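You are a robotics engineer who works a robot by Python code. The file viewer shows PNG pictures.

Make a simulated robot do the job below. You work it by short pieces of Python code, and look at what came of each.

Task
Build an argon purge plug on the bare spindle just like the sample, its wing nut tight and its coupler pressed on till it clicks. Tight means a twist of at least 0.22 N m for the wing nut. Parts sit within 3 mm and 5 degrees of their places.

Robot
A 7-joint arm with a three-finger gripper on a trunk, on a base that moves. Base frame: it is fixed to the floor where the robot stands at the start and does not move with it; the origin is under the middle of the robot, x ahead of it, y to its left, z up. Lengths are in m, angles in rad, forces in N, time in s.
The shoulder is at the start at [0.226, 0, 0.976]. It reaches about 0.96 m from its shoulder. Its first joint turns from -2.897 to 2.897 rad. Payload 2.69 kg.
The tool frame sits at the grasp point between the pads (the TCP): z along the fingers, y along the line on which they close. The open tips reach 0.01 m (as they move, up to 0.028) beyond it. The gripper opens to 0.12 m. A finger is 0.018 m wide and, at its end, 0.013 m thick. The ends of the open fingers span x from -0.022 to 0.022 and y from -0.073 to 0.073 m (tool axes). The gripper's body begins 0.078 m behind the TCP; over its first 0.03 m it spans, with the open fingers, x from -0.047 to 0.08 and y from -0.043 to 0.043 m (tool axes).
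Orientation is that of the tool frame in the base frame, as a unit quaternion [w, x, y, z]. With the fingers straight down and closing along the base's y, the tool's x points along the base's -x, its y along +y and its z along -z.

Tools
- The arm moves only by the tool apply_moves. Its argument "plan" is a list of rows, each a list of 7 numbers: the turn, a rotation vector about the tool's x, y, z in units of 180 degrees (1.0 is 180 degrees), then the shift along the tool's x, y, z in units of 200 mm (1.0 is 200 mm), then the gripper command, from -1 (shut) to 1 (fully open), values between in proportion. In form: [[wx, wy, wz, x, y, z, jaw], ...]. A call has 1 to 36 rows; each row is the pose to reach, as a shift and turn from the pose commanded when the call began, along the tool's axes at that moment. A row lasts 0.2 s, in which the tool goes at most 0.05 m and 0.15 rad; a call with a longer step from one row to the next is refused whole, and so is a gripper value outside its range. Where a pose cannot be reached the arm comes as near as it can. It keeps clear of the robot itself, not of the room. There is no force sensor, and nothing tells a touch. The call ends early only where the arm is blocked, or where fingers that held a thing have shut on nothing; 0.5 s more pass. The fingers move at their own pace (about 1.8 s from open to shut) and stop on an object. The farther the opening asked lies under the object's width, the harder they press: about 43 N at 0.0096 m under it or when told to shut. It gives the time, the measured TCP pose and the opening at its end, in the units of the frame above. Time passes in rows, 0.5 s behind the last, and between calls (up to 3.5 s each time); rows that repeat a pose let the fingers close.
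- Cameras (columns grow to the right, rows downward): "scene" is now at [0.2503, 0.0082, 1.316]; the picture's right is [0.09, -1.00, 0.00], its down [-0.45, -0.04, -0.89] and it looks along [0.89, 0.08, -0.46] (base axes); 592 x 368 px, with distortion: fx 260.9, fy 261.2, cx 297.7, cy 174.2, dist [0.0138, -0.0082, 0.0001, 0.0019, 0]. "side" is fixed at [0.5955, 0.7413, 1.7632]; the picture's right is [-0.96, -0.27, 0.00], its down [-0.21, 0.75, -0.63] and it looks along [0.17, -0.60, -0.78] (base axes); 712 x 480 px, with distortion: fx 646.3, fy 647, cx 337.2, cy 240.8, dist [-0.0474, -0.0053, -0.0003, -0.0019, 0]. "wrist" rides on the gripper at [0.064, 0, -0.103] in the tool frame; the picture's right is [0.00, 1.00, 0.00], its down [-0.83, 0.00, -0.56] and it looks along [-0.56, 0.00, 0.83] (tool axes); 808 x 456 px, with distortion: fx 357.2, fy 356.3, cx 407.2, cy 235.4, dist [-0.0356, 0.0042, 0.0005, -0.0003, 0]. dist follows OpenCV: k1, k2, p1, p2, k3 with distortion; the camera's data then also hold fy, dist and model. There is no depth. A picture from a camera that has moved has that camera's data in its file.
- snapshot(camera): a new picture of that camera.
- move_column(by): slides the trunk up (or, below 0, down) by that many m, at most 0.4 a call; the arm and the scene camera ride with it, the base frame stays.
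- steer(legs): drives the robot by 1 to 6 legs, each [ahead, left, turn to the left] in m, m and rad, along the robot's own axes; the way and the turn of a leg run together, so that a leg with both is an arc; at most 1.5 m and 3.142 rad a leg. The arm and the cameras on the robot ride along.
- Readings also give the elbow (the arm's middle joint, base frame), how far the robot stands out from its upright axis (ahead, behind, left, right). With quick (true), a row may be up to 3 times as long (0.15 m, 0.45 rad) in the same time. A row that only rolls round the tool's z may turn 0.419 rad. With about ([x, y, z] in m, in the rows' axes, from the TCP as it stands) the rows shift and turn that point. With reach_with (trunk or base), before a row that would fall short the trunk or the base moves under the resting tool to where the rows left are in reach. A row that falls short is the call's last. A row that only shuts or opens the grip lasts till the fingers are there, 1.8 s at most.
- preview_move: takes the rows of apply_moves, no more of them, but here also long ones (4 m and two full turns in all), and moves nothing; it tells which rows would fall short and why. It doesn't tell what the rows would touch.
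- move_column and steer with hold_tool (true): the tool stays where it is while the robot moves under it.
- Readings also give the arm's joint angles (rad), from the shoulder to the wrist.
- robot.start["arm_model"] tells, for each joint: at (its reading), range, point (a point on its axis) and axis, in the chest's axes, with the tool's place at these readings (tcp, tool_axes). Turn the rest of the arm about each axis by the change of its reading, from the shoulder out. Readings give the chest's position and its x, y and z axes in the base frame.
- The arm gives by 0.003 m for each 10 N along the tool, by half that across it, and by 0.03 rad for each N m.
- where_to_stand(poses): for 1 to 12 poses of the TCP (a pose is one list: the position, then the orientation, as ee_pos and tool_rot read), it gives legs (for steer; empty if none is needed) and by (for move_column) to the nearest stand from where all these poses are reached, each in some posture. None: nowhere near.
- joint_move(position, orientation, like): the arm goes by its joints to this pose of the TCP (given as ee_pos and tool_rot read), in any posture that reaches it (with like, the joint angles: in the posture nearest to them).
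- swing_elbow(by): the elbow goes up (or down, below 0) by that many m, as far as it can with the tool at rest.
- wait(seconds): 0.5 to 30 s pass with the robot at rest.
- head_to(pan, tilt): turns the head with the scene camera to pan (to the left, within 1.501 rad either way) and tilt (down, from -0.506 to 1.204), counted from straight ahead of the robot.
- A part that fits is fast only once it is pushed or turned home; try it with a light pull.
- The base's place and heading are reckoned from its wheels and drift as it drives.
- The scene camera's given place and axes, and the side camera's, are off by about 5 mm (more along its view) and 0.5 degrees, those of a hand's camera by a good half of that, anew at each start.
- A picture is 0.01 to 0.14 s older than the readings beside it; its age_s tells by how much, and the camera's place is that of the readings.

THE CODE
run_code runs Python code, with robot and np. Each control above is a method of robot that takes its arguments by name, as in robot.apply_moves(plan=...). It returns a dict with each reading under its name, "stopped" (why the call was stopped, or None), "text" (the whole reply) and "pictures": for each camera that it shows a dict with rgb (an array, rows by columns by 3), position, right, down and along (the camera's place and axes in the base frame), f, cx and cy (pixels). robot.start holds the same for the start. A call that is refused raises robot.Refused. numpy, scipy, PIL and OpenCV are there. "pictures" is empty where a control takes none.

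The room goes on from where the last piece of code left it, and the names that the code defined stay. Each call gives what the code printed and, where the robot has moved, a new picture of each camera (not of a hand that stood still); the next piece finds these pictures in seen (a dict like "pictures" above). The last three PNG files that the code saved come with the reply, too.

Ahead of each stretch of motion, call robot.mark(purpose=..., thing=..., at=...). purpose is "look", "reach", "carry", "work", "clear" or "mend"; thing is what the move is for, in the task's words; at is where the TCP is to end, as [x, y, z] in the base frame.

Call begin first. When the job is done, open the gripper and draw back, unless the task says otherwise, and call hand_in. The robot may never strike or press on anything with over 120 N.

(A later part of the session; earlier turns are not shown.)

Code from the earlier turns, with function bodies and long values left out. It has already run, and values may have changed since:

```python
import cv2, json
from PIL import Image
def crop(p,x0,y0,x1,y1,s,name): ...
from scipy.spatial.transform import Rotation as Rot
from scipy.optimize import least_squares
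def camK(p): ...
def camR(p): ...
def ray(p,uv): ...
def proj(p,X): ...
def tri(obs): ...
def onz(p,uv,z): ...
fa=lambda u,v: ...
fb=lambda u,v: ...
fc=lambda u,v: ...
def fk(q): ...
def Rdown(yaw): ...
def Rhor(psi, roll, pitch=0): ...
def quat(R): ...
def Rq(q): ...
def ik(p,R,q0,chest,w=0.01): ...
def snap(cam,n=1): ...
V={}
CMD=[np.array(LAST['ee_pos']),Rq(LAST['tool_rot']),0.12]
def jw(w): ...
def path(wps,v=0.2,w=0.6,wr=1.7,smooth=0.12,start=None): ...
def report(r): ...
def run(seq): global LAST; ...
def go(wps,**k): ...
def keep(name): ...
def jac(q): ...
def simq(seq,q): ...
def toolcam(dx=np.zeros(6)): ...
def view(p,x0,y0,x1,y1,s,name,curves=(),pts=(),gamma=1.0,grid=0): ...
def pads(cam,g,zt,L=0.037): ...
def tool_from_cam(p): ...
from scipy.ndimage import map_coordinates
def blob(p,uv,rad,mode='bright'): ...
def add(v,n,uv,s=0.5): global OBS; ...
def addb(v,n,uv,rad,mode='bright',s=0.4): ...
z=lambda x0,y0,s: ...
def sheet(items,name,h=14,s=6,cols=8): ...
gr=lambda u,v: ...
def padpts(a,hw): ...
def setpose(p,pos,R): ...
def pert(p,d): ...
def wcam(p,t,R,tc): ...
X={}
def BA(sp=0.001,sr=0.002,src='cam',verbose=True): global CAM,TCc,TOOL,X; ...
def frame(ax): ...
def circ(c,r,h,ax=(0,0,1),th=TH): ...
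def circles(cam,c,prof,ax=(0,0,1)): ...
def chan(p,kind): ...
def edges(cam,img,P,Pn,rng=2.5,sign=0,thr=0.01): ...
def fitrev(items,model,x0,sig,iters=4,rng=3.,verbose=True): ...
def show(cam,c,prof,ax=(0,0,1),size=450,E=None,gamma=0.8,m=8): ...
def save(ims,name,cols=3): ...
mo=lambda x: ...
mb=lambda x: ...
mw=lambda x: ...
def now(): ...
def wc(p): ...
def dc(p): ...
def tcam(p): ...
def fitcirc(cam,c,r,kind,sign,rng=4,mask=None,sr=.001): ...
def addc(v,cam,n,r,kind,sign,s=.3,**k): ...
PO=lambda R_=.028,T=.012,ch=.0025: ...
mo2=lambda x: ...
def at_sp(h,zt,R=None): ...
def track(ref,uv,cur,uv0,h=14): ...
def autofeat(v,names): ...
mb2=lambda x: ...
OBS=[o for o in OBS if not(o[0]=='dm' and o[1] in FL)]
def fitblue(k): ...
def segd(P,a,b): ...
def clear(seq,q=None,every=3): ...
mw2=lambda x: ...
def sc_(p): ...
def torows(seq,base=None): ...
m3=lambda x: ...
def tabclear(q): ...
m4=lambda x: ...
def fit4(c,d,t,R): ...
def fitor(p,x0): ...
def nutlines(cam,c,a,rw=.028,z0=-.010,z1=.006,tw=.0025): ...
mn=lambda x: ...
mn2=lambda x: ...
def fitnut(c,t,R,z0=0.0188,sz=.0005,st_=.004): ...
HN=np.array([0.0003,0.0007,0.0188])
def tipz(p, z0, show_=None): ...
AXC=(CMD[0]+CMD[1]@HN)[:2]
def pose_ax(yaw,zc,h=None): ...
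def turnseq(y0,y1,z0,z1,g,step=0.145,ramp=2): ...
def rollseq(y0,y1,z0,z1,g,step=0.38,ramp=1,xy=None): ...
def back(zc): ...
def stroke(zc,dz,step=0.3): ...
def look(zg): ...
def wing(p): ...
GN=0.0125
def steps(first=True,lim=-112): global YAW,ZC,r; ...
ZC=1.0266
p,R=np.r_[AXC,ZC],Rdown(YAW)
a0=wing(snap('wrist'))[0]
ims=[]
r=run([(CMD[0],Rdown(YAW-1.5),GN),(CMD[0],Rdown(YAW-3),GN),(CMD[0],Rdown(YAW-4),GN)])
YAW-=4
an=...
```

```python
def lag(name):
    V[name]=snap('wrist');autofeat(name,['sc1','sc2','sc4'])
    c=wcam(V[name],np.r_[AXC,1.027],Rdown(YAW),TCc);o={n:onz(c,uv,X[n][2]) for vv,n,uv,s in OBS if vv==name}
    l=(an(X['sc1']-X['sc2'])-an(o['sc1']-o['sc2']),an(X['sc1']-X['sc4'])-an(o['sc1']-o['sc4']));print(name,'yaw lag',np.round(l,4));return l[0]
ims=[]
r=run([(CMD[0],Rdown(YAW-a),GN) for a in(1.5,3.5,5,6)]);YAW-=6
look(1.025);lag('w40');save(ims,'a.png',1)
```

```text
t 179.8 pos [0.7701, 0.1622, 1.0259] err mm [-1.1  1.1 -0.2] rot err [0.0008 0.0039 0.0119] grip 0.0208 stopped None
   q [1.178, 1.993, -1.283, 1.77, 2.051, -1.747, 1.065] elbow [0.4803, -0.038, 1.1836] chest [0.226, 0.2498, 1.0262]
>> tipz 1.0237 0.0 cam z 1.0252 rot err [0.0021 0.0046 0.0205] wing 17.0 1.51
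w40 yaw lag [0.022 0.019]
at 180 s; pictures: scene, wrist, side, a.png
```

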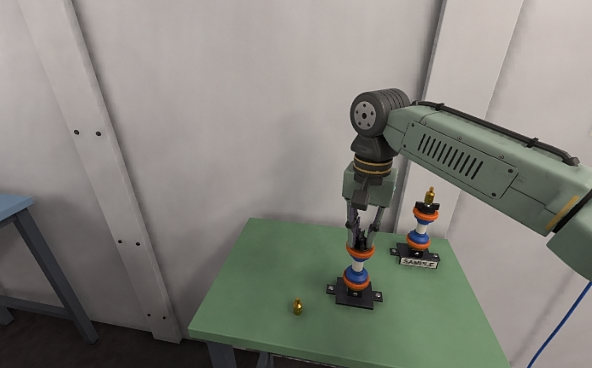

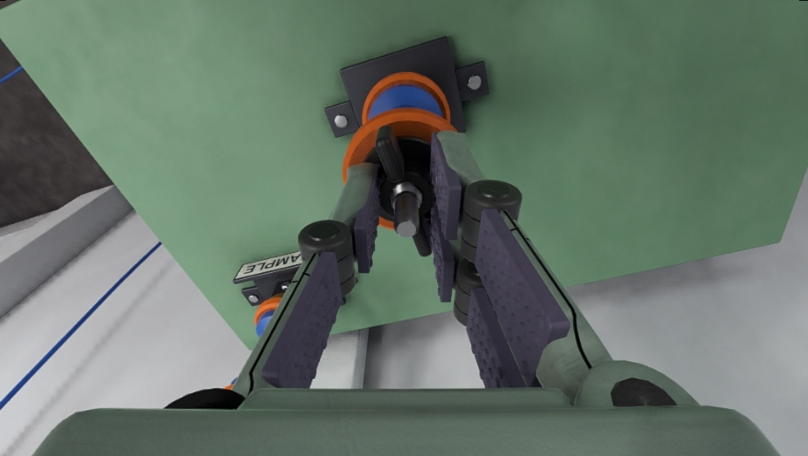

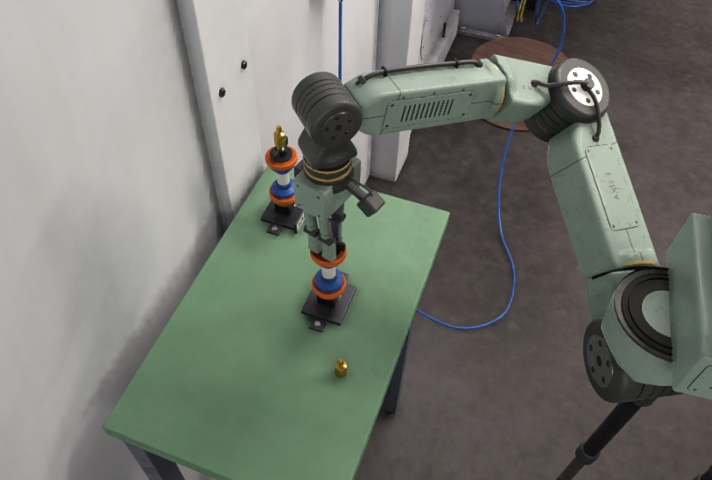

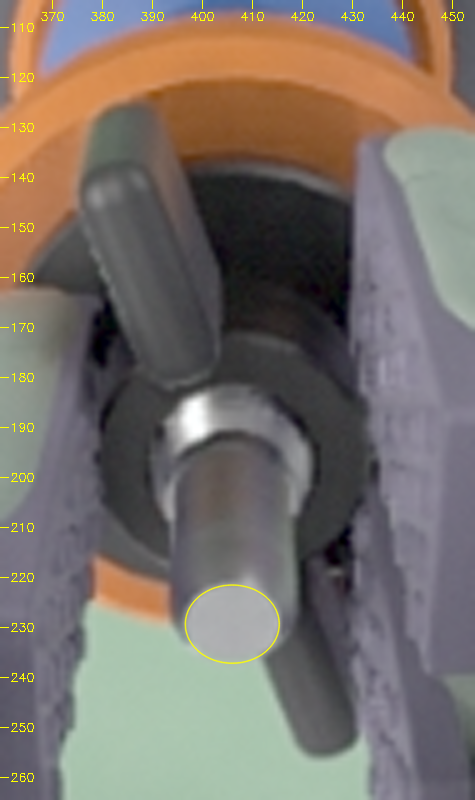

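```python
robot.mark(purpose='clear',thing='wing nut',at=[0.771,0.161,1.075])
r=run([(CMD[0],CMD[1],0.044)]);ims=[];look(1.025);lag('w41');save(ims,'a.png',1)
robot.mark(purpose='reach',thing='coupler',at=[0.7161,0.2852,0.882])
sq=path([dict(p=[.771,.162,1.06],v=.1),dict(p=[.762,.182,1.085],R=Rdown(-14),v=.12),dict(p=[.72,.275,1.05],R=Rdown(8)),dict(p=[.7163,.2852,.97],R=Rdown(25)),dict(p=[.7163,.2852,.925],v=.09,g=0.042)],smooth=0.1)
q=clear(sq);clear(path([dict(p=[.7163,.2852,.881])],start=list(sq[-1])),q)
r=run(sq);t,R=now()
```

```text
t 180.5 pos [0.7704, 0.1622, 1.0264] err mm [-0.8  1.1  0.3] rot err [ 0.0004  0.002  -0.0045] grip 0.0435 stopped None
   q [1.176, 1.995, -1.286, 1.766, 2.053, -1.744, 1.079] elbow [0.4802, -0.0372, 1.185] chest [0.2263, 0.2499, 1.0261]
>> tipz 1.0251 -0.0004 cam z 1.0255 rot err [ 0.0019  0.0047 -0.0008] wing 17.25 1.67
w41 yaw lag [0.0015 0.0282]
0 [0.771 0.161 1.029] [ 1.18  2.   -1.28  1.76  2.05 -1.75  1.07] e 0.0 elbow [ 0.48 -0.04  1.18] wrist [0.77 0.16 1.26] [0.164 0.259]
3 [0.764 0.178 1.077] [ 1.15  2.05 -1.21  1.7   2.11 -1.83  0.99] e 0.0001 elbow [ 0.48 -0.02  1.2 ] wrist [0.76 0.18 1.31] [0.213 0.302]
6 [0.728 0.256 1.057] [ 1.06  2.02 -1.16  1.87  2.14 -1.79  0.91] e 0.0001 elbow [ 0.51 -0.01  1.2 ] wrist [0.73 0.26 1.29] [0.218 0.361]
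9 [0.717 0.284 0.978] [ 1.01  1.89 -1.24  2.04  2.01 -1.7   0.72] e 0.0001 elbow [ 0.53 -0.02  1.15] wrist [0.72 0.28 1.21] [0.175 0.328]
12 [0.716 0.285 0.927] [ 1.01  1.83 -1.33  2.11  1.92 -1.64  0.71] e 0.0 elbow [ 0.54 -0.03  1.13] wrist [0.72 0.29 1.16] [0.149 0.311]
13 [0.716 0.285 0.925] [ 1.01  1.83 -1.33  2.11  1.91 -1.64  0.71] e 0.0001 elbow [ 0.54 -0.03  1.13] wrist [0.72 0.29 1.16] [0.148 0.31 ]
0 [0.716 0.285 0.922] [ 1.01  1.82 -1.34  2.12  1.91 -1.63  0.71] e 0.0001 elbow [ 0.54 -0.03  1.12] wrist [0.72 0.29 1.16] [0.147 0.309]
3 [0.716 0.285 0.881] [ 1.01  1.78 -1.42  2.15  1.82 -1.58  0.72] e 0.0001 elbow [ 0.54 -0.03  1.11] wrist [0.72 0.29 1.12] [0.132 0.299]
t 183.7 pos [0.7162, 0.2862, 0.9245] err mm [-0.1  1.  -0.5] rot err [ 0.0015  0.0024 -0.0031] grip 0.0408 stopped None
   q [1.009, 1.826, -1.328, 2.114, 1.915, -1.639, 0.712] elbow [0.5379, -0.0287, 1.1236] chest [0.2252, 0.2481, 1.0247]
cam tool [0.7157 0.286  0.9246] vs cmd mm [-0.6  0.8 -0.4] [0.0018 0.0032 0.0011]
at 184 s; pictures: scene, wrist, side, a.png
```

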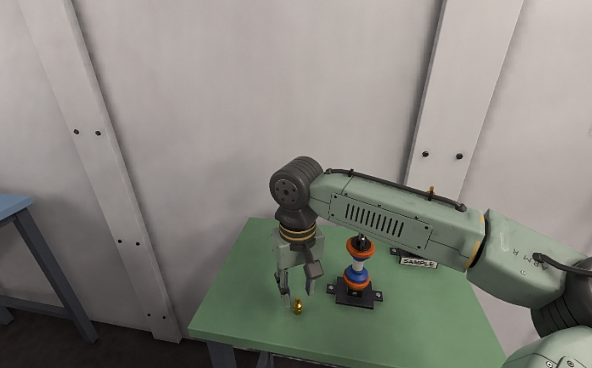

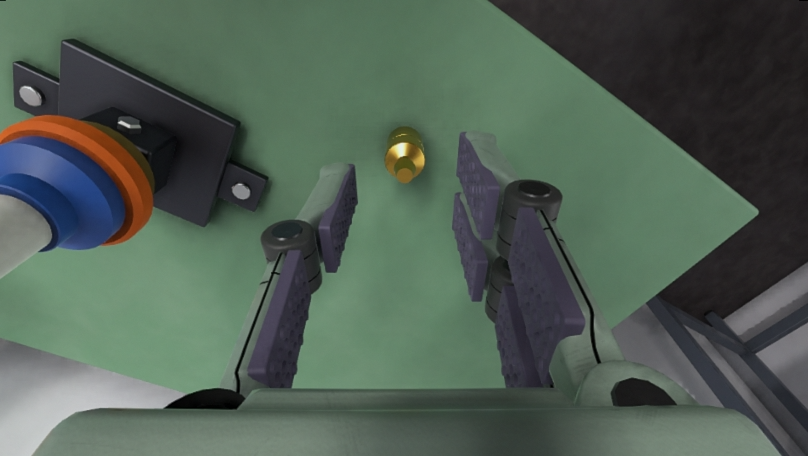

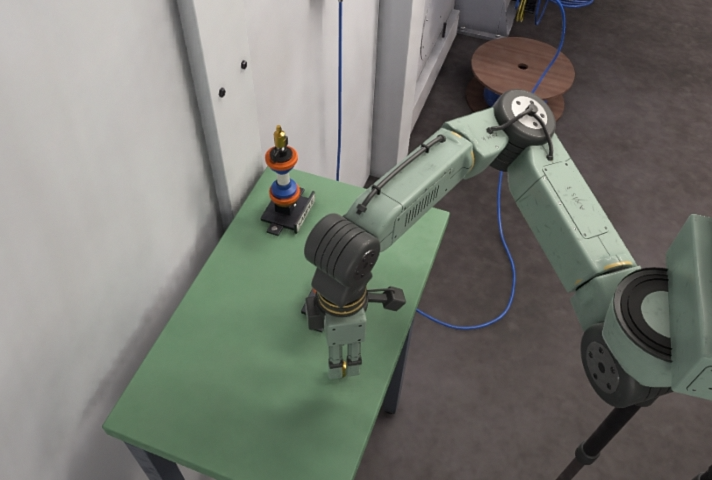

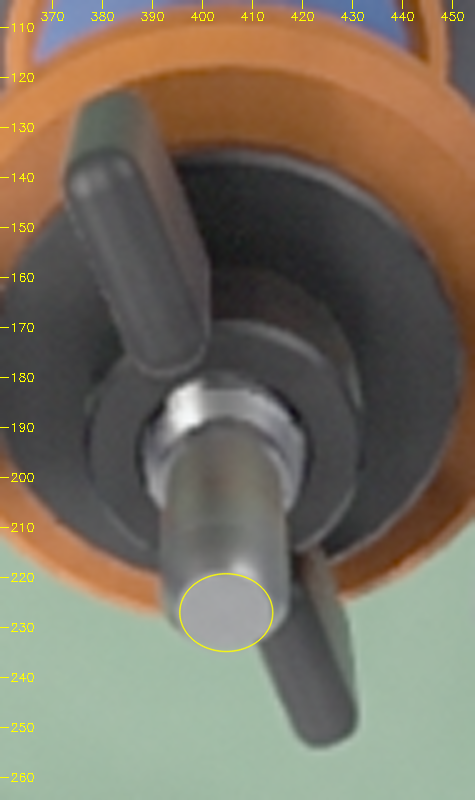

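```python
keep('42');OBS=[o for o in OBS if o[0] not in('w38','w39','w40','w41')]
autofeat('w42',['sc1','sc2'])
PC=[(.0032,0),(.0096,-.017),(.0102,-.028),(.0102,-.039)]
a=view(V['w42'],375,118,435,192,10,None,grid=10,gamma=.7);b=view(V['w11'],325,298,385,378,10,None,grid=10,gamma=.7)[60:]
save([a,b],'a.png',2)
save([show(c_,X['coupler'],PC) for c_ in(wc(V['w42']),CAM['w11'],CAM['w10'],CAM['w9'],CAM['w25'],CAM['w36'])],'b.png')
```

```text
at 184 s; pictures: a.png, b.png
```

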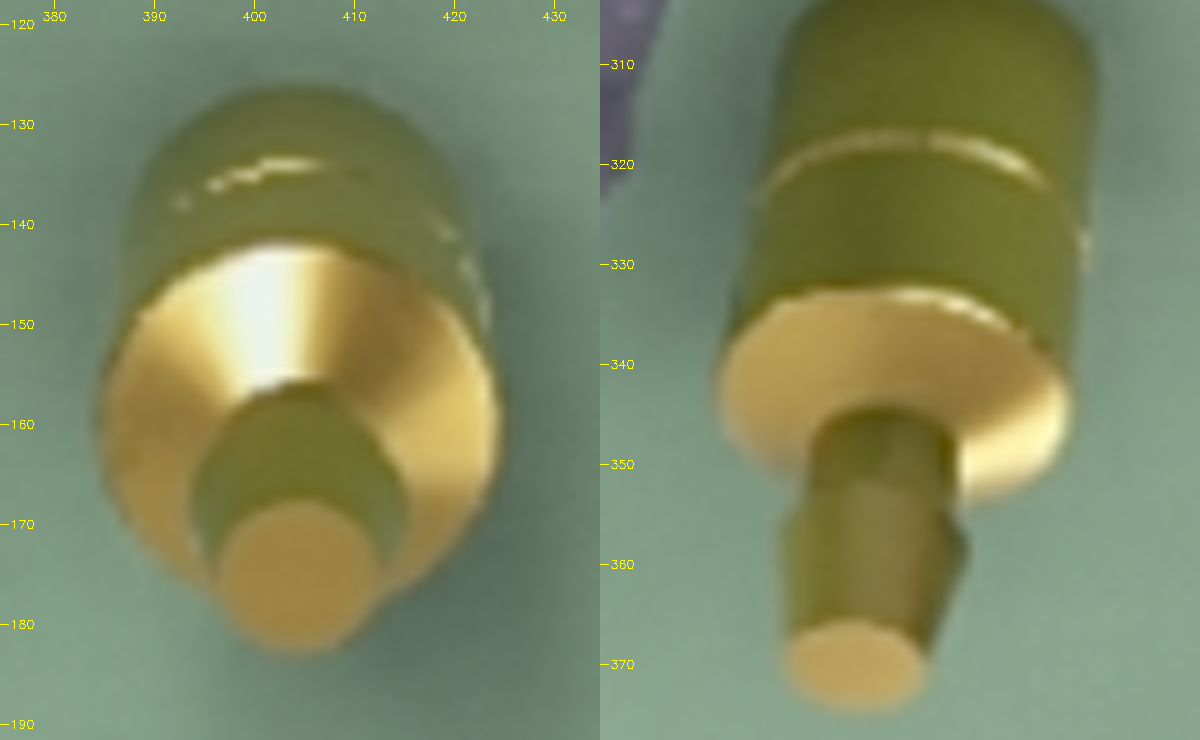

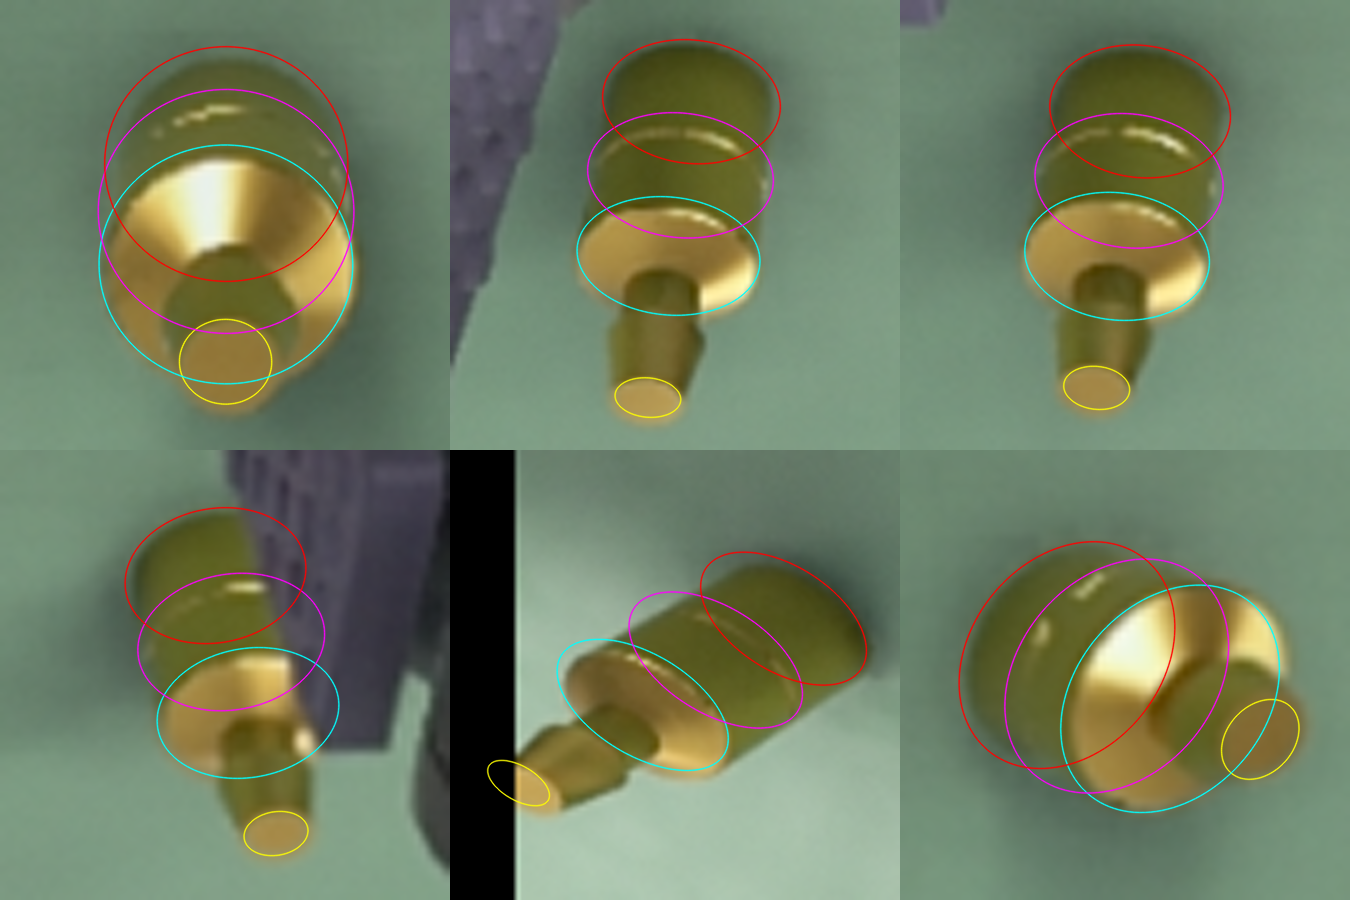

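```python
add('w42','coupler',z(375,118,10)(299,577),.3);add('w11','coupler',z(325,304,10)(255,665),.3)
BA(sp=.001,sr=.003,verbose=False);SP=X['tip'].copy();t,R=TOOL['w42'];dl=X['coupler']-t;print(X['coupler'],t,dl)
assert np.abs(dl[:2]).max()<0.003
sq=path([dict(p=[*(CMD[0]+dl)[:2],0.91],v=0.05),dict(p=[*(CMD[0]+dl)[:2],0.883],v=0.05,g=0.034)],smooth=0.1)
sq.append((sq[-1][0],sq[-1][1],0.0))
r=run(sq);t,R=now()
V['w43']=snap('wrist');Image.fromarray(V['w43']['rgb']).save('a.png')
if 0.015<r['grip_width']<0.021:
    robot.mark(purpose='carry',thing='coupler',at=[0.771,0.161,1.062])
    r=go([dict(p=[.717,.284,.93],R=Rdown(32),v=.12),dict(p=[.728,.255,1.05],R=Rdown(62)),dict(p=[.75,.205,1.09],R=Rdown(78),v=.15),dict(p=[.772,.1617,1.084],R=Rdown(90),v=.1),dict(p=[.772,.1617,1.072],v=.03)],smooth=0.1)
    t,R=now()
```

```text
cost 50.28432444305624 288
[0.7162 0.2854 0.887 ] [0.7152 0.2856 0.9254] [ 0.001  -0.0002 -0.0384]
t 186.3 pos [0.7173, 0.2875, 0.8837] err mm [0.  2.5 0.7] rot err [ 0.0011  0.0043 -0.0031] grip 0.0181 stopped None
   q [1.005, 1.777, -1.419, 2.15, 1.829, -1.583, 0.726] elbow [0.5428, -0.0296, 1.1066] chest [0.2255, 0.2496, 1.0264]
cam tool [0.7167 0.2862 0.8824] vs cmd mm [-0.6  1.2 -0.6] [0.0001 0.0031 0.0006]
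t 189.9 pos [0.7716, 0.1614, 1.073] err mm [-0.4 -0.3  1. ] rot err [ 0.0042 -0.0014 -0.0057] grip 0.0181 stopped None
   q [1.107, 1.934, -1.14, 1.67, 2.005, -1.929, -0.841] elbow [0.5016, -0.0315, 1.1688] chest [0.2252, 0.2483, 1.0256]
cam tool [0.7719 0.1608 1.0717] vs cmd mm [-0.1 -0.9 -0.3] [ 0.001   0.0001 -0.0013]
at 190 s; pictures: scene, wrist, side, a.png
```

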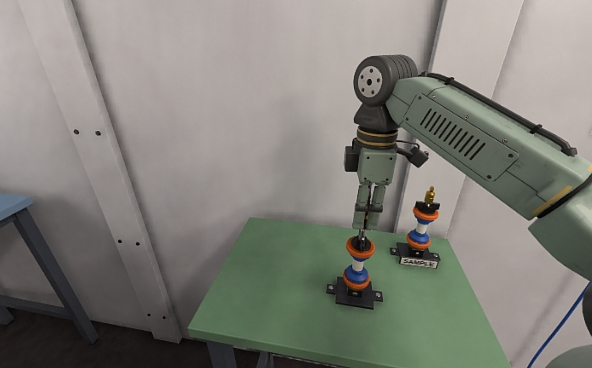

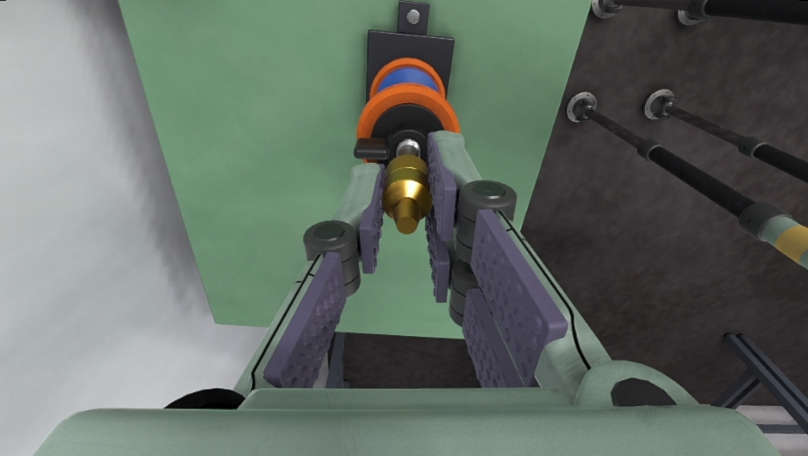

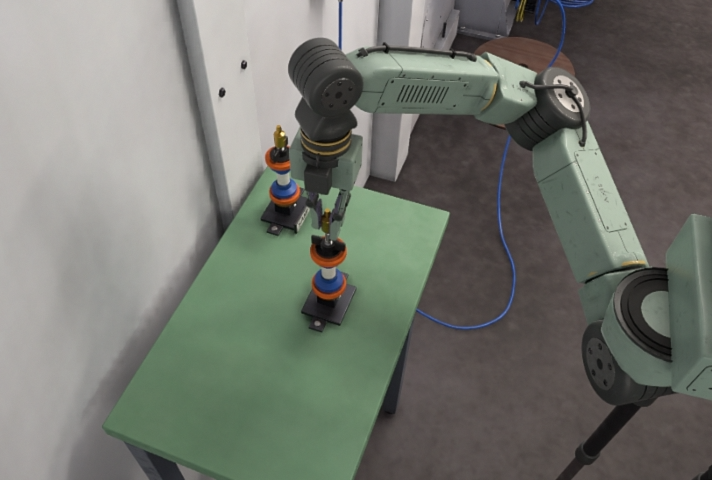

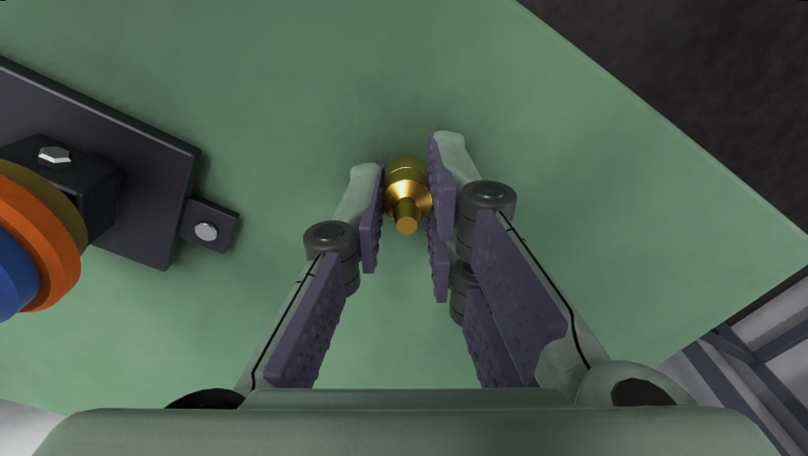

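```python
keep('44');V['w44']['rgb']=snap('wrist',3)['rgb'];autofeat('w44',['fl1','fl2','sc2']);autofeat('w43',['sc1'])
c=wc(V['w44']);x,E=fitrev([(c,'RG',1,[0,1,2,3],'sil',lambda e:(e[:,1]<130)&((e[:,0]<366)|(e[:,0]>448)|(np.abs(e[:,0]-407)<25)))],mo2,[*X['ortop'],0,0,.028,.0117],[.003,.003,.00002,.0001,.0001,.0001,.0001],rng=3);add('w44','ortop',proj(c,x[:3])[0],.6)
BA(sp=.001,sr=.003,verbose=False);SP=X['tip'].copy();t,R=TOOL['w44'];c=CAM['w44'];d=dc(V['d44']);print(t,SP,TOOL['w43'][0])
PC=[(.0034,0),(.0093,-.0165),(.0095,-.027),(.0095,-.039)]
HC=np.array([0.0005,0.0005,-0.0042]);c0=t+R@HC
sp=circles(c,[*SP[:2],0],[(.005,1.0115),(.006,1.0072),(.0196,.992)])
a=view(c,370,95,445,245,8,None,gamma=.6,grid=10);b=view(c,370,95,445,245,8,None,circles(c,c0,PC)+sp,gamma=.6,grid=10)
save([a,b],'a.png',2)
a=view(d,308,198,348,268,16,None,gamma=.6);b=view(d,308,198,348,268,16,None,circles(d,c0,PC)+circles(d,[*SP[:2],0],[(.0042,1.028),(.005,1.0115)]),gamma=.6)
save([a,b],'b.png',2)
```

```text
fit [770.84 161.27 991.37  -0.    -0.    27.91  11.71] sd [0.07 0.17 0.02 0.1  0.1  0.12 0.1 ] med 0.07 47
cost 50.78896173246079 298
[0.7723 0.1613 1.0719] [0.7711 0.1615 1.0301] [0.7167 0.2857 0.8826]
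at 190 s; pictures: a.png, b.png
```

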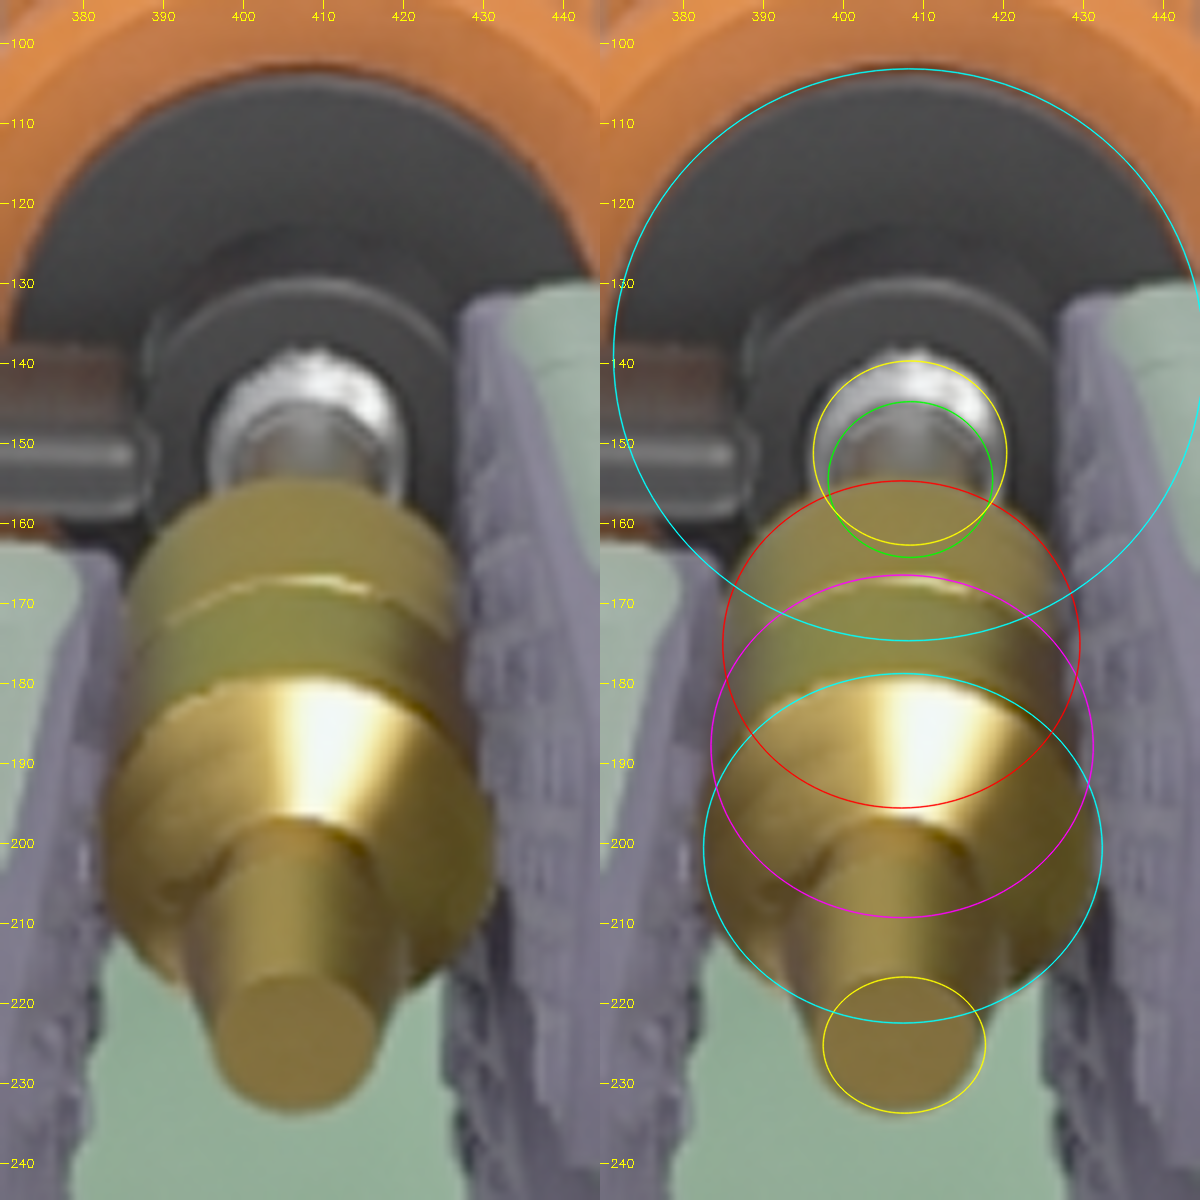

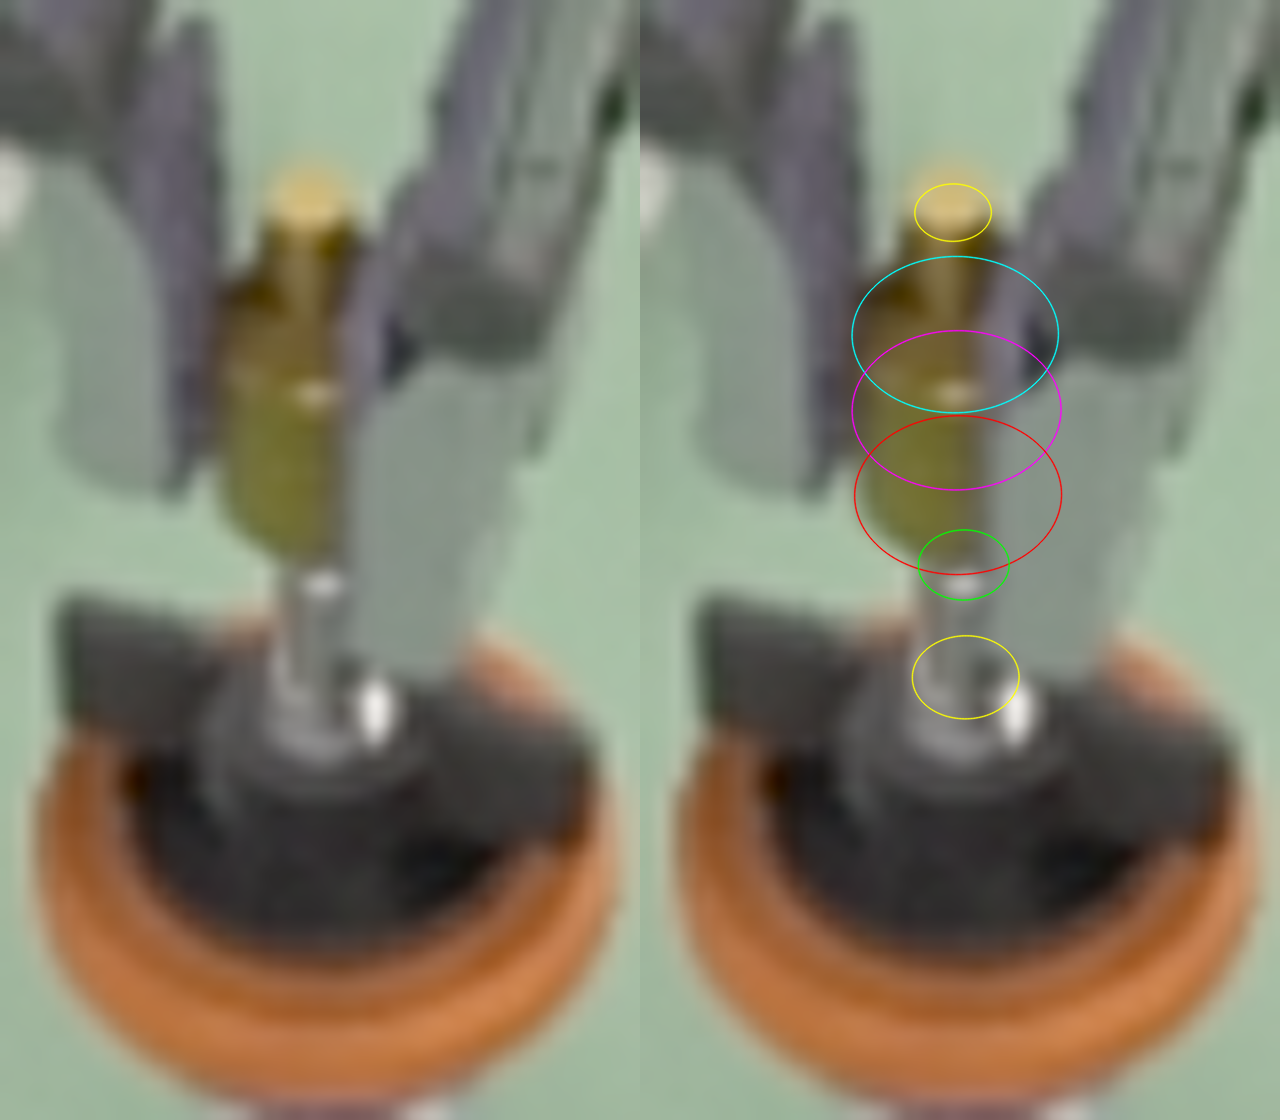

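```python
pp=CMD[0]+[-0.0005,0.0007,0]
r=go([dict(p=[*pp[:2],1.068],v=0.015),dict(p=[*pp[:2],1.058],v=0.015)],smooth=0.07)
def cstate(name):
    V['w'+name]=snap('wrist',2);V['d'+name]=snap('side',3);v='w'+name
    autofeat(v,['fl1','fl2','sc2']);c=wc(V[v]);t0,R0=tool_from_cam(V[v])
    o=[a for a in OBS if a[0]==v];img=chan(V[v],'RG');dx=np.zeros(6)
    mk=lambda dx:wcam(V[v],t0+dx[:3],Rot.from_rotvec(dx[3:]).as_matrix()@R0,TCc)
    x,E=fitrev([(c,'RG',1,[0,1,2,3],'sil',lambda e:(e[:,1]<160)&((e[:,0]<362)|((e[:,0]>450)&(e[:,1]<129))|(np.abs(e[:,0]-407)<25)))],mo2,[*X['ortop'],0,0,.028,.0117],[.003,.003,.002,.0001,.0001,.0001,.0001],rng=3,verbose=False)
    def f(dx):
        c=mk(dx);rr=[((proj(c,[X[a[1]] for a in o])-[a[2] for a in o])/.25).ravel(),dx/np.repeat([.001,.003],3)]
        for _,j,th,e,n in E:rr.append(((proj(c,circ(X['ortop'],*PO(.02795,.0117)[j],th=th))-e)*n).sum(1)/1.5)
        return np.concatenate(rr)
    dx=least_squares(f,dx,x_scale=.001,loss='soft_l1').x;c=mk(dx);t=t0+dx[:3]
    ref=V['w44'];q,cc=track(ref,(406,222),V[v],(406,222),h=14)
    qs=blob(dict(rgb=np.repeat(np.clip(chan(V['d'+name],'RG')*300+100,0,255)[...,None]*0+np.asarray(V['d'+name]['rgb'],float)[...,:1],3,2)),proj(CAM['dm'],[*SP[:2],t[2]+.005])[0],3.2)
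    print('>> cmd z',CMD[0][2].round(4),'TCP',t,'cam z',t0[2].round(4),'barb px',q.round(2),round(cc,2),'side top',qs.round(2))
    d=dc(V['d'+name])
    return [view(c,370,105,445,255,6,None,circles(c,[*SP[:2],X['samp_top'][2]],PC),gamma=.6,grid=10),view(d,313,203,343,263,15,None,circles(d,[*SP[:2],X['samp_top'][2]],PC),gamma=.6)]
save(cstate('45'),'a.png',2)
```

```text
t 191.6 pos [0.7714, 0.163, 1.0577] err mm [-0.1  0.6 -0.3] rot err [ 0.0028 -0.     -0.0057] grip 0.0181 stopped None
   q [1.114, 1.908, -1.15, 1.707, 1.99, -1.911, -0.829] elbow [0.5034, -0.0367, 1.1586] chest [0.2252, 0.2483, 1.0256]
>> cmd z 1.058 TCP [0.7714 0.1622 1.0573] cam z 1.0578 barb px [406.02 221.94] 1.0 side top [327.43 217.31]
at 192 s; pictures: scene, wrist, side, a.png
```

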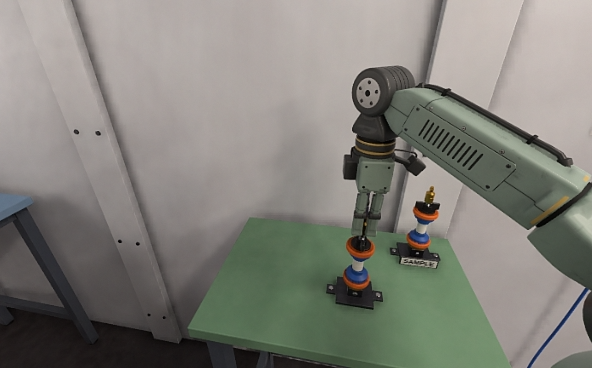

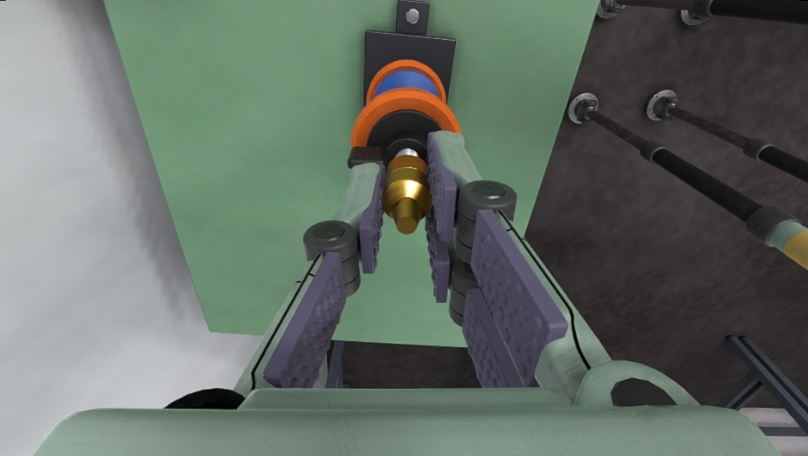

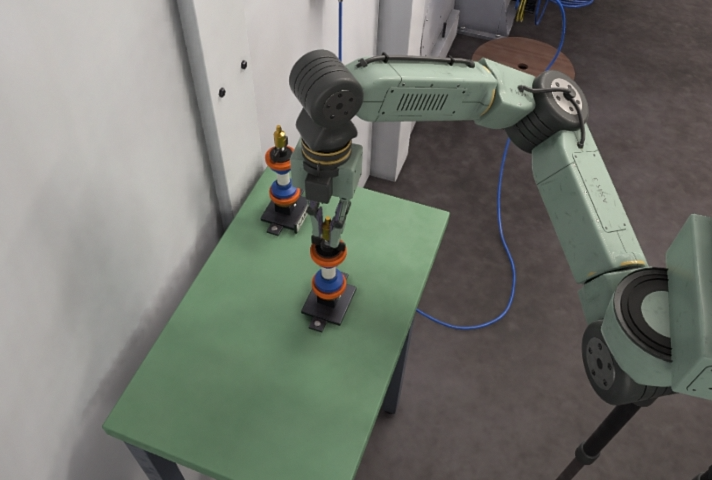

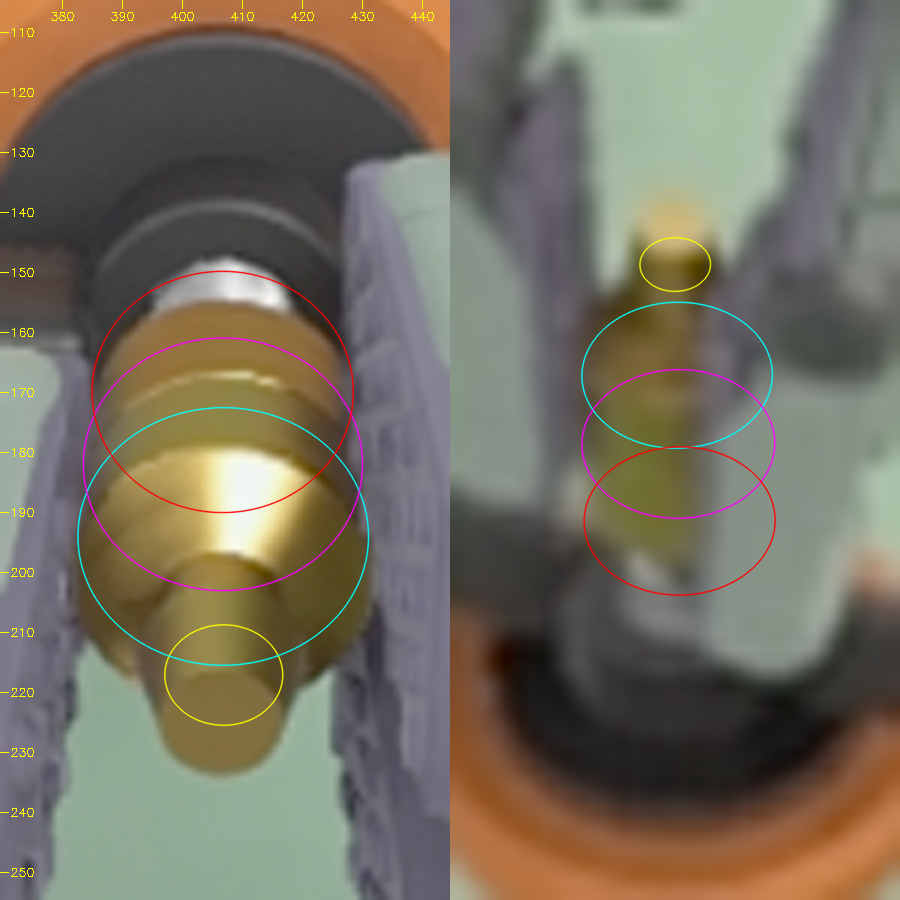

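```python
robot.mark(purpose='work',thing='coupler',at=[0.7714,0.1622,1.052])
r=go([dict(p=[*CMD[0][:2],1.043],v=0.012)],smooth=0.07)
save(cstate('46'),'a.png',2)
```

```text
t 193.3 pos [0.7705, 0.1641, 1.0521] err mm [-1.   1.7  9.1] rot err [ 0.0014 -0.0127 -0.0057] grip 0.0181 stopped None
   q [1.117, 1.894, -1.152, 1.724, 1.972, -1.901, -0.824] elbow [0.497, -0.0408, 1.1543] chest [0.2244, 0.2483, 1.0257]
>> cmd z 1.043 TCP [0.7714 0.1623 1.0512] cam z 1.0502 barb px [405.8  222.22] 1.0 side top [327.56 219.69]
at 193 s; pictures: scene, wrist, side, a.png
```

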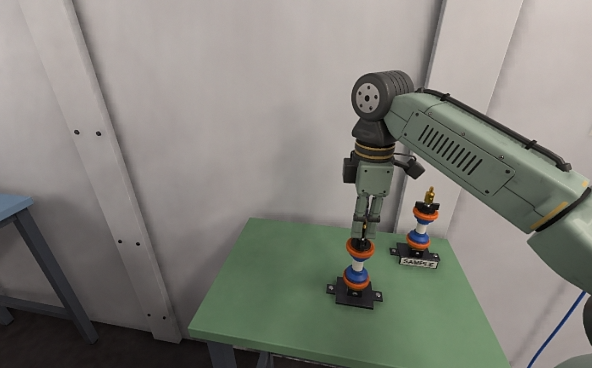

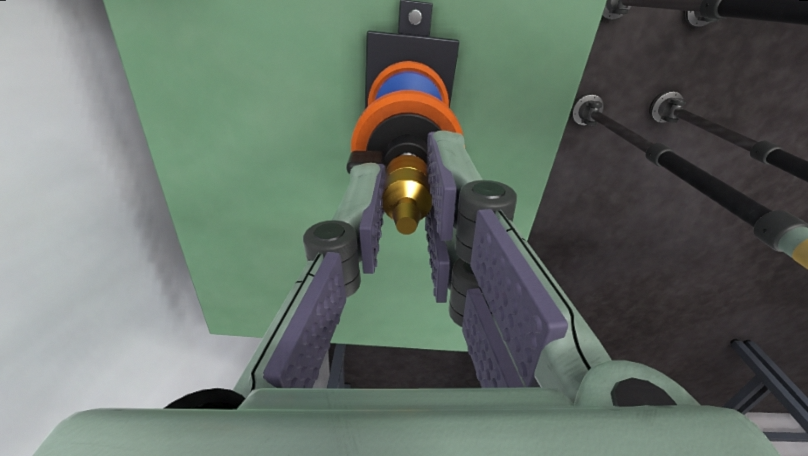

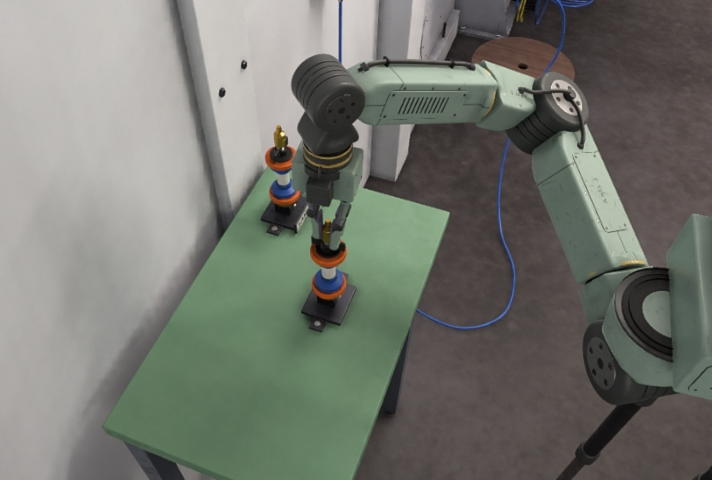

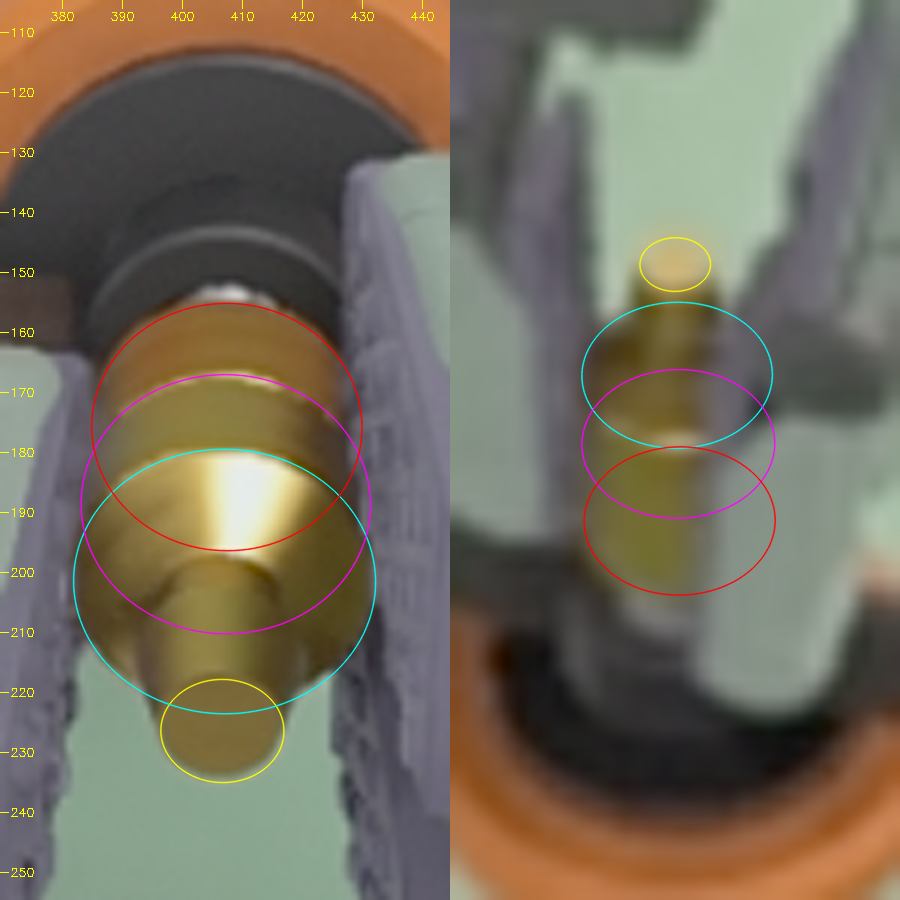

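```python
r=go([dict(p=[*CMD[0][:2],1.0545],v=0.015)],smooth=0.07)
save(cstate('47'),'a.png',2)
```

```text
t 194.6 pos [0.7706, 0.164, 1.0521] err mm [-0.9  1.6 -2.4] rot err [ 0.0028 -0.0057 -0.0028] grip 0.0181 stopped None
   q [1.121, 1.904, -1.157, 1.723, 1.984, -1.897, -0.827] elbow [0.5008, -0.0382, 1.1595] chest [0.2247, 0.2477, 1.0247]
>> cmd z 1.0545 TCP [0.7713 0.1621 1.0522] cam z 1.0523 barb px [406.12 222.4 ] 1.0 side top [327.53 219.65]
at 195 s; pictures: scene, wrist, side, a.png
```

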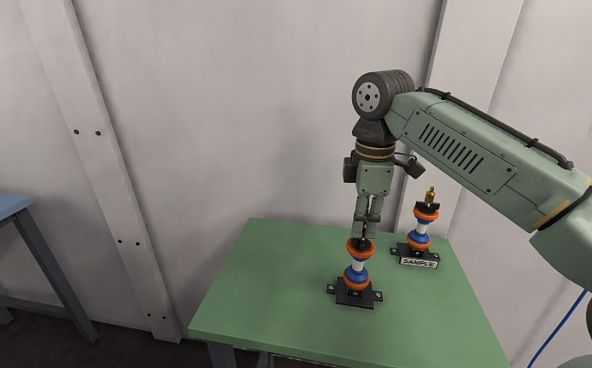

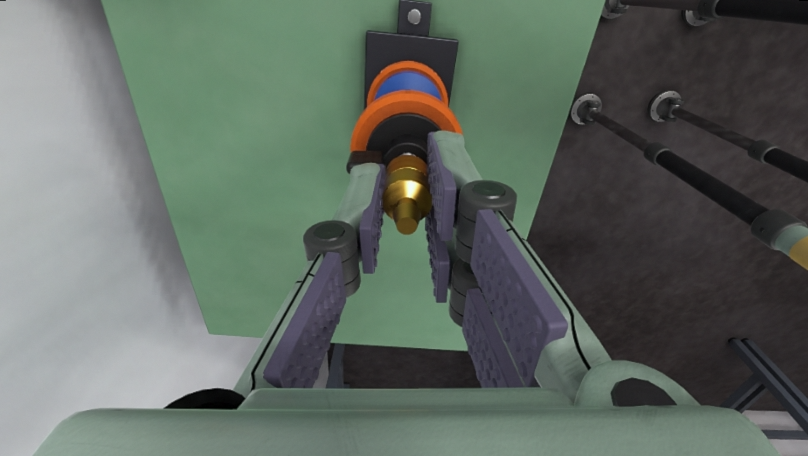

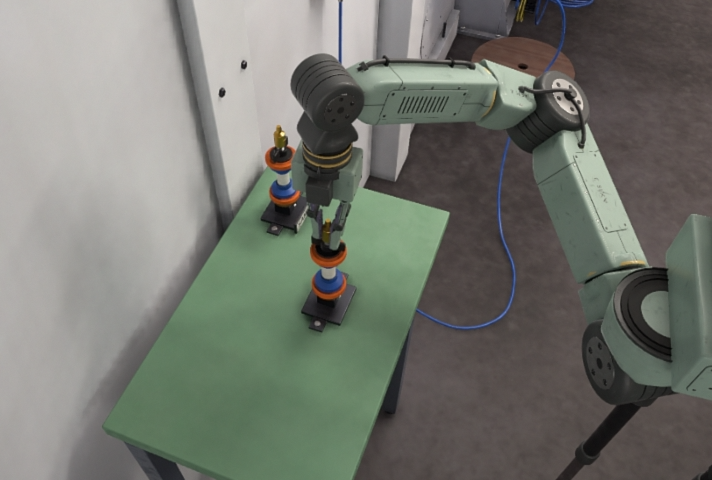

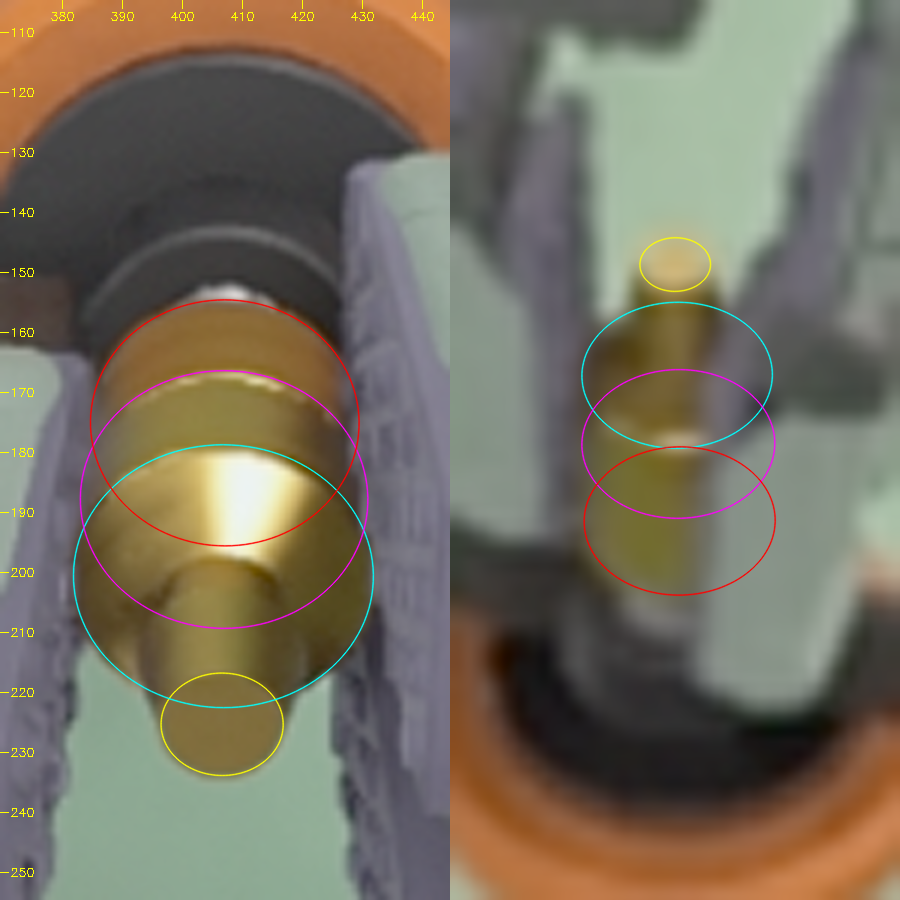

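```python
r=go([dict(p=[*CMD[0][:2],1.0565],v=0.012)],smooth=0.04)
save(cstate('48'),'a.png',2)
```

```text
t 195.5 pos [0.7714, 0.1624, 1.0559] err mm [-0.1 -0.  -0.6] rot err [ 0.0042 -0.0014 -0.0057] grip 0.0181 stopped None
   q [1.115, 1.909, -1.154, 1.709, 1.99, -1.906, -0.829] elbow [0.4983, -0.0391, 1.1603] chest [0.2247, 0.2477, 1.025]
>> cmd z 1.0565 TCP [0.7717 0.1621 1.0565] cam z 1.0568 barb px [406.21 222.43] 1.0 side top [327.19 217.76]
at 195 s; pictures: scene, wrist, side, a.png
```

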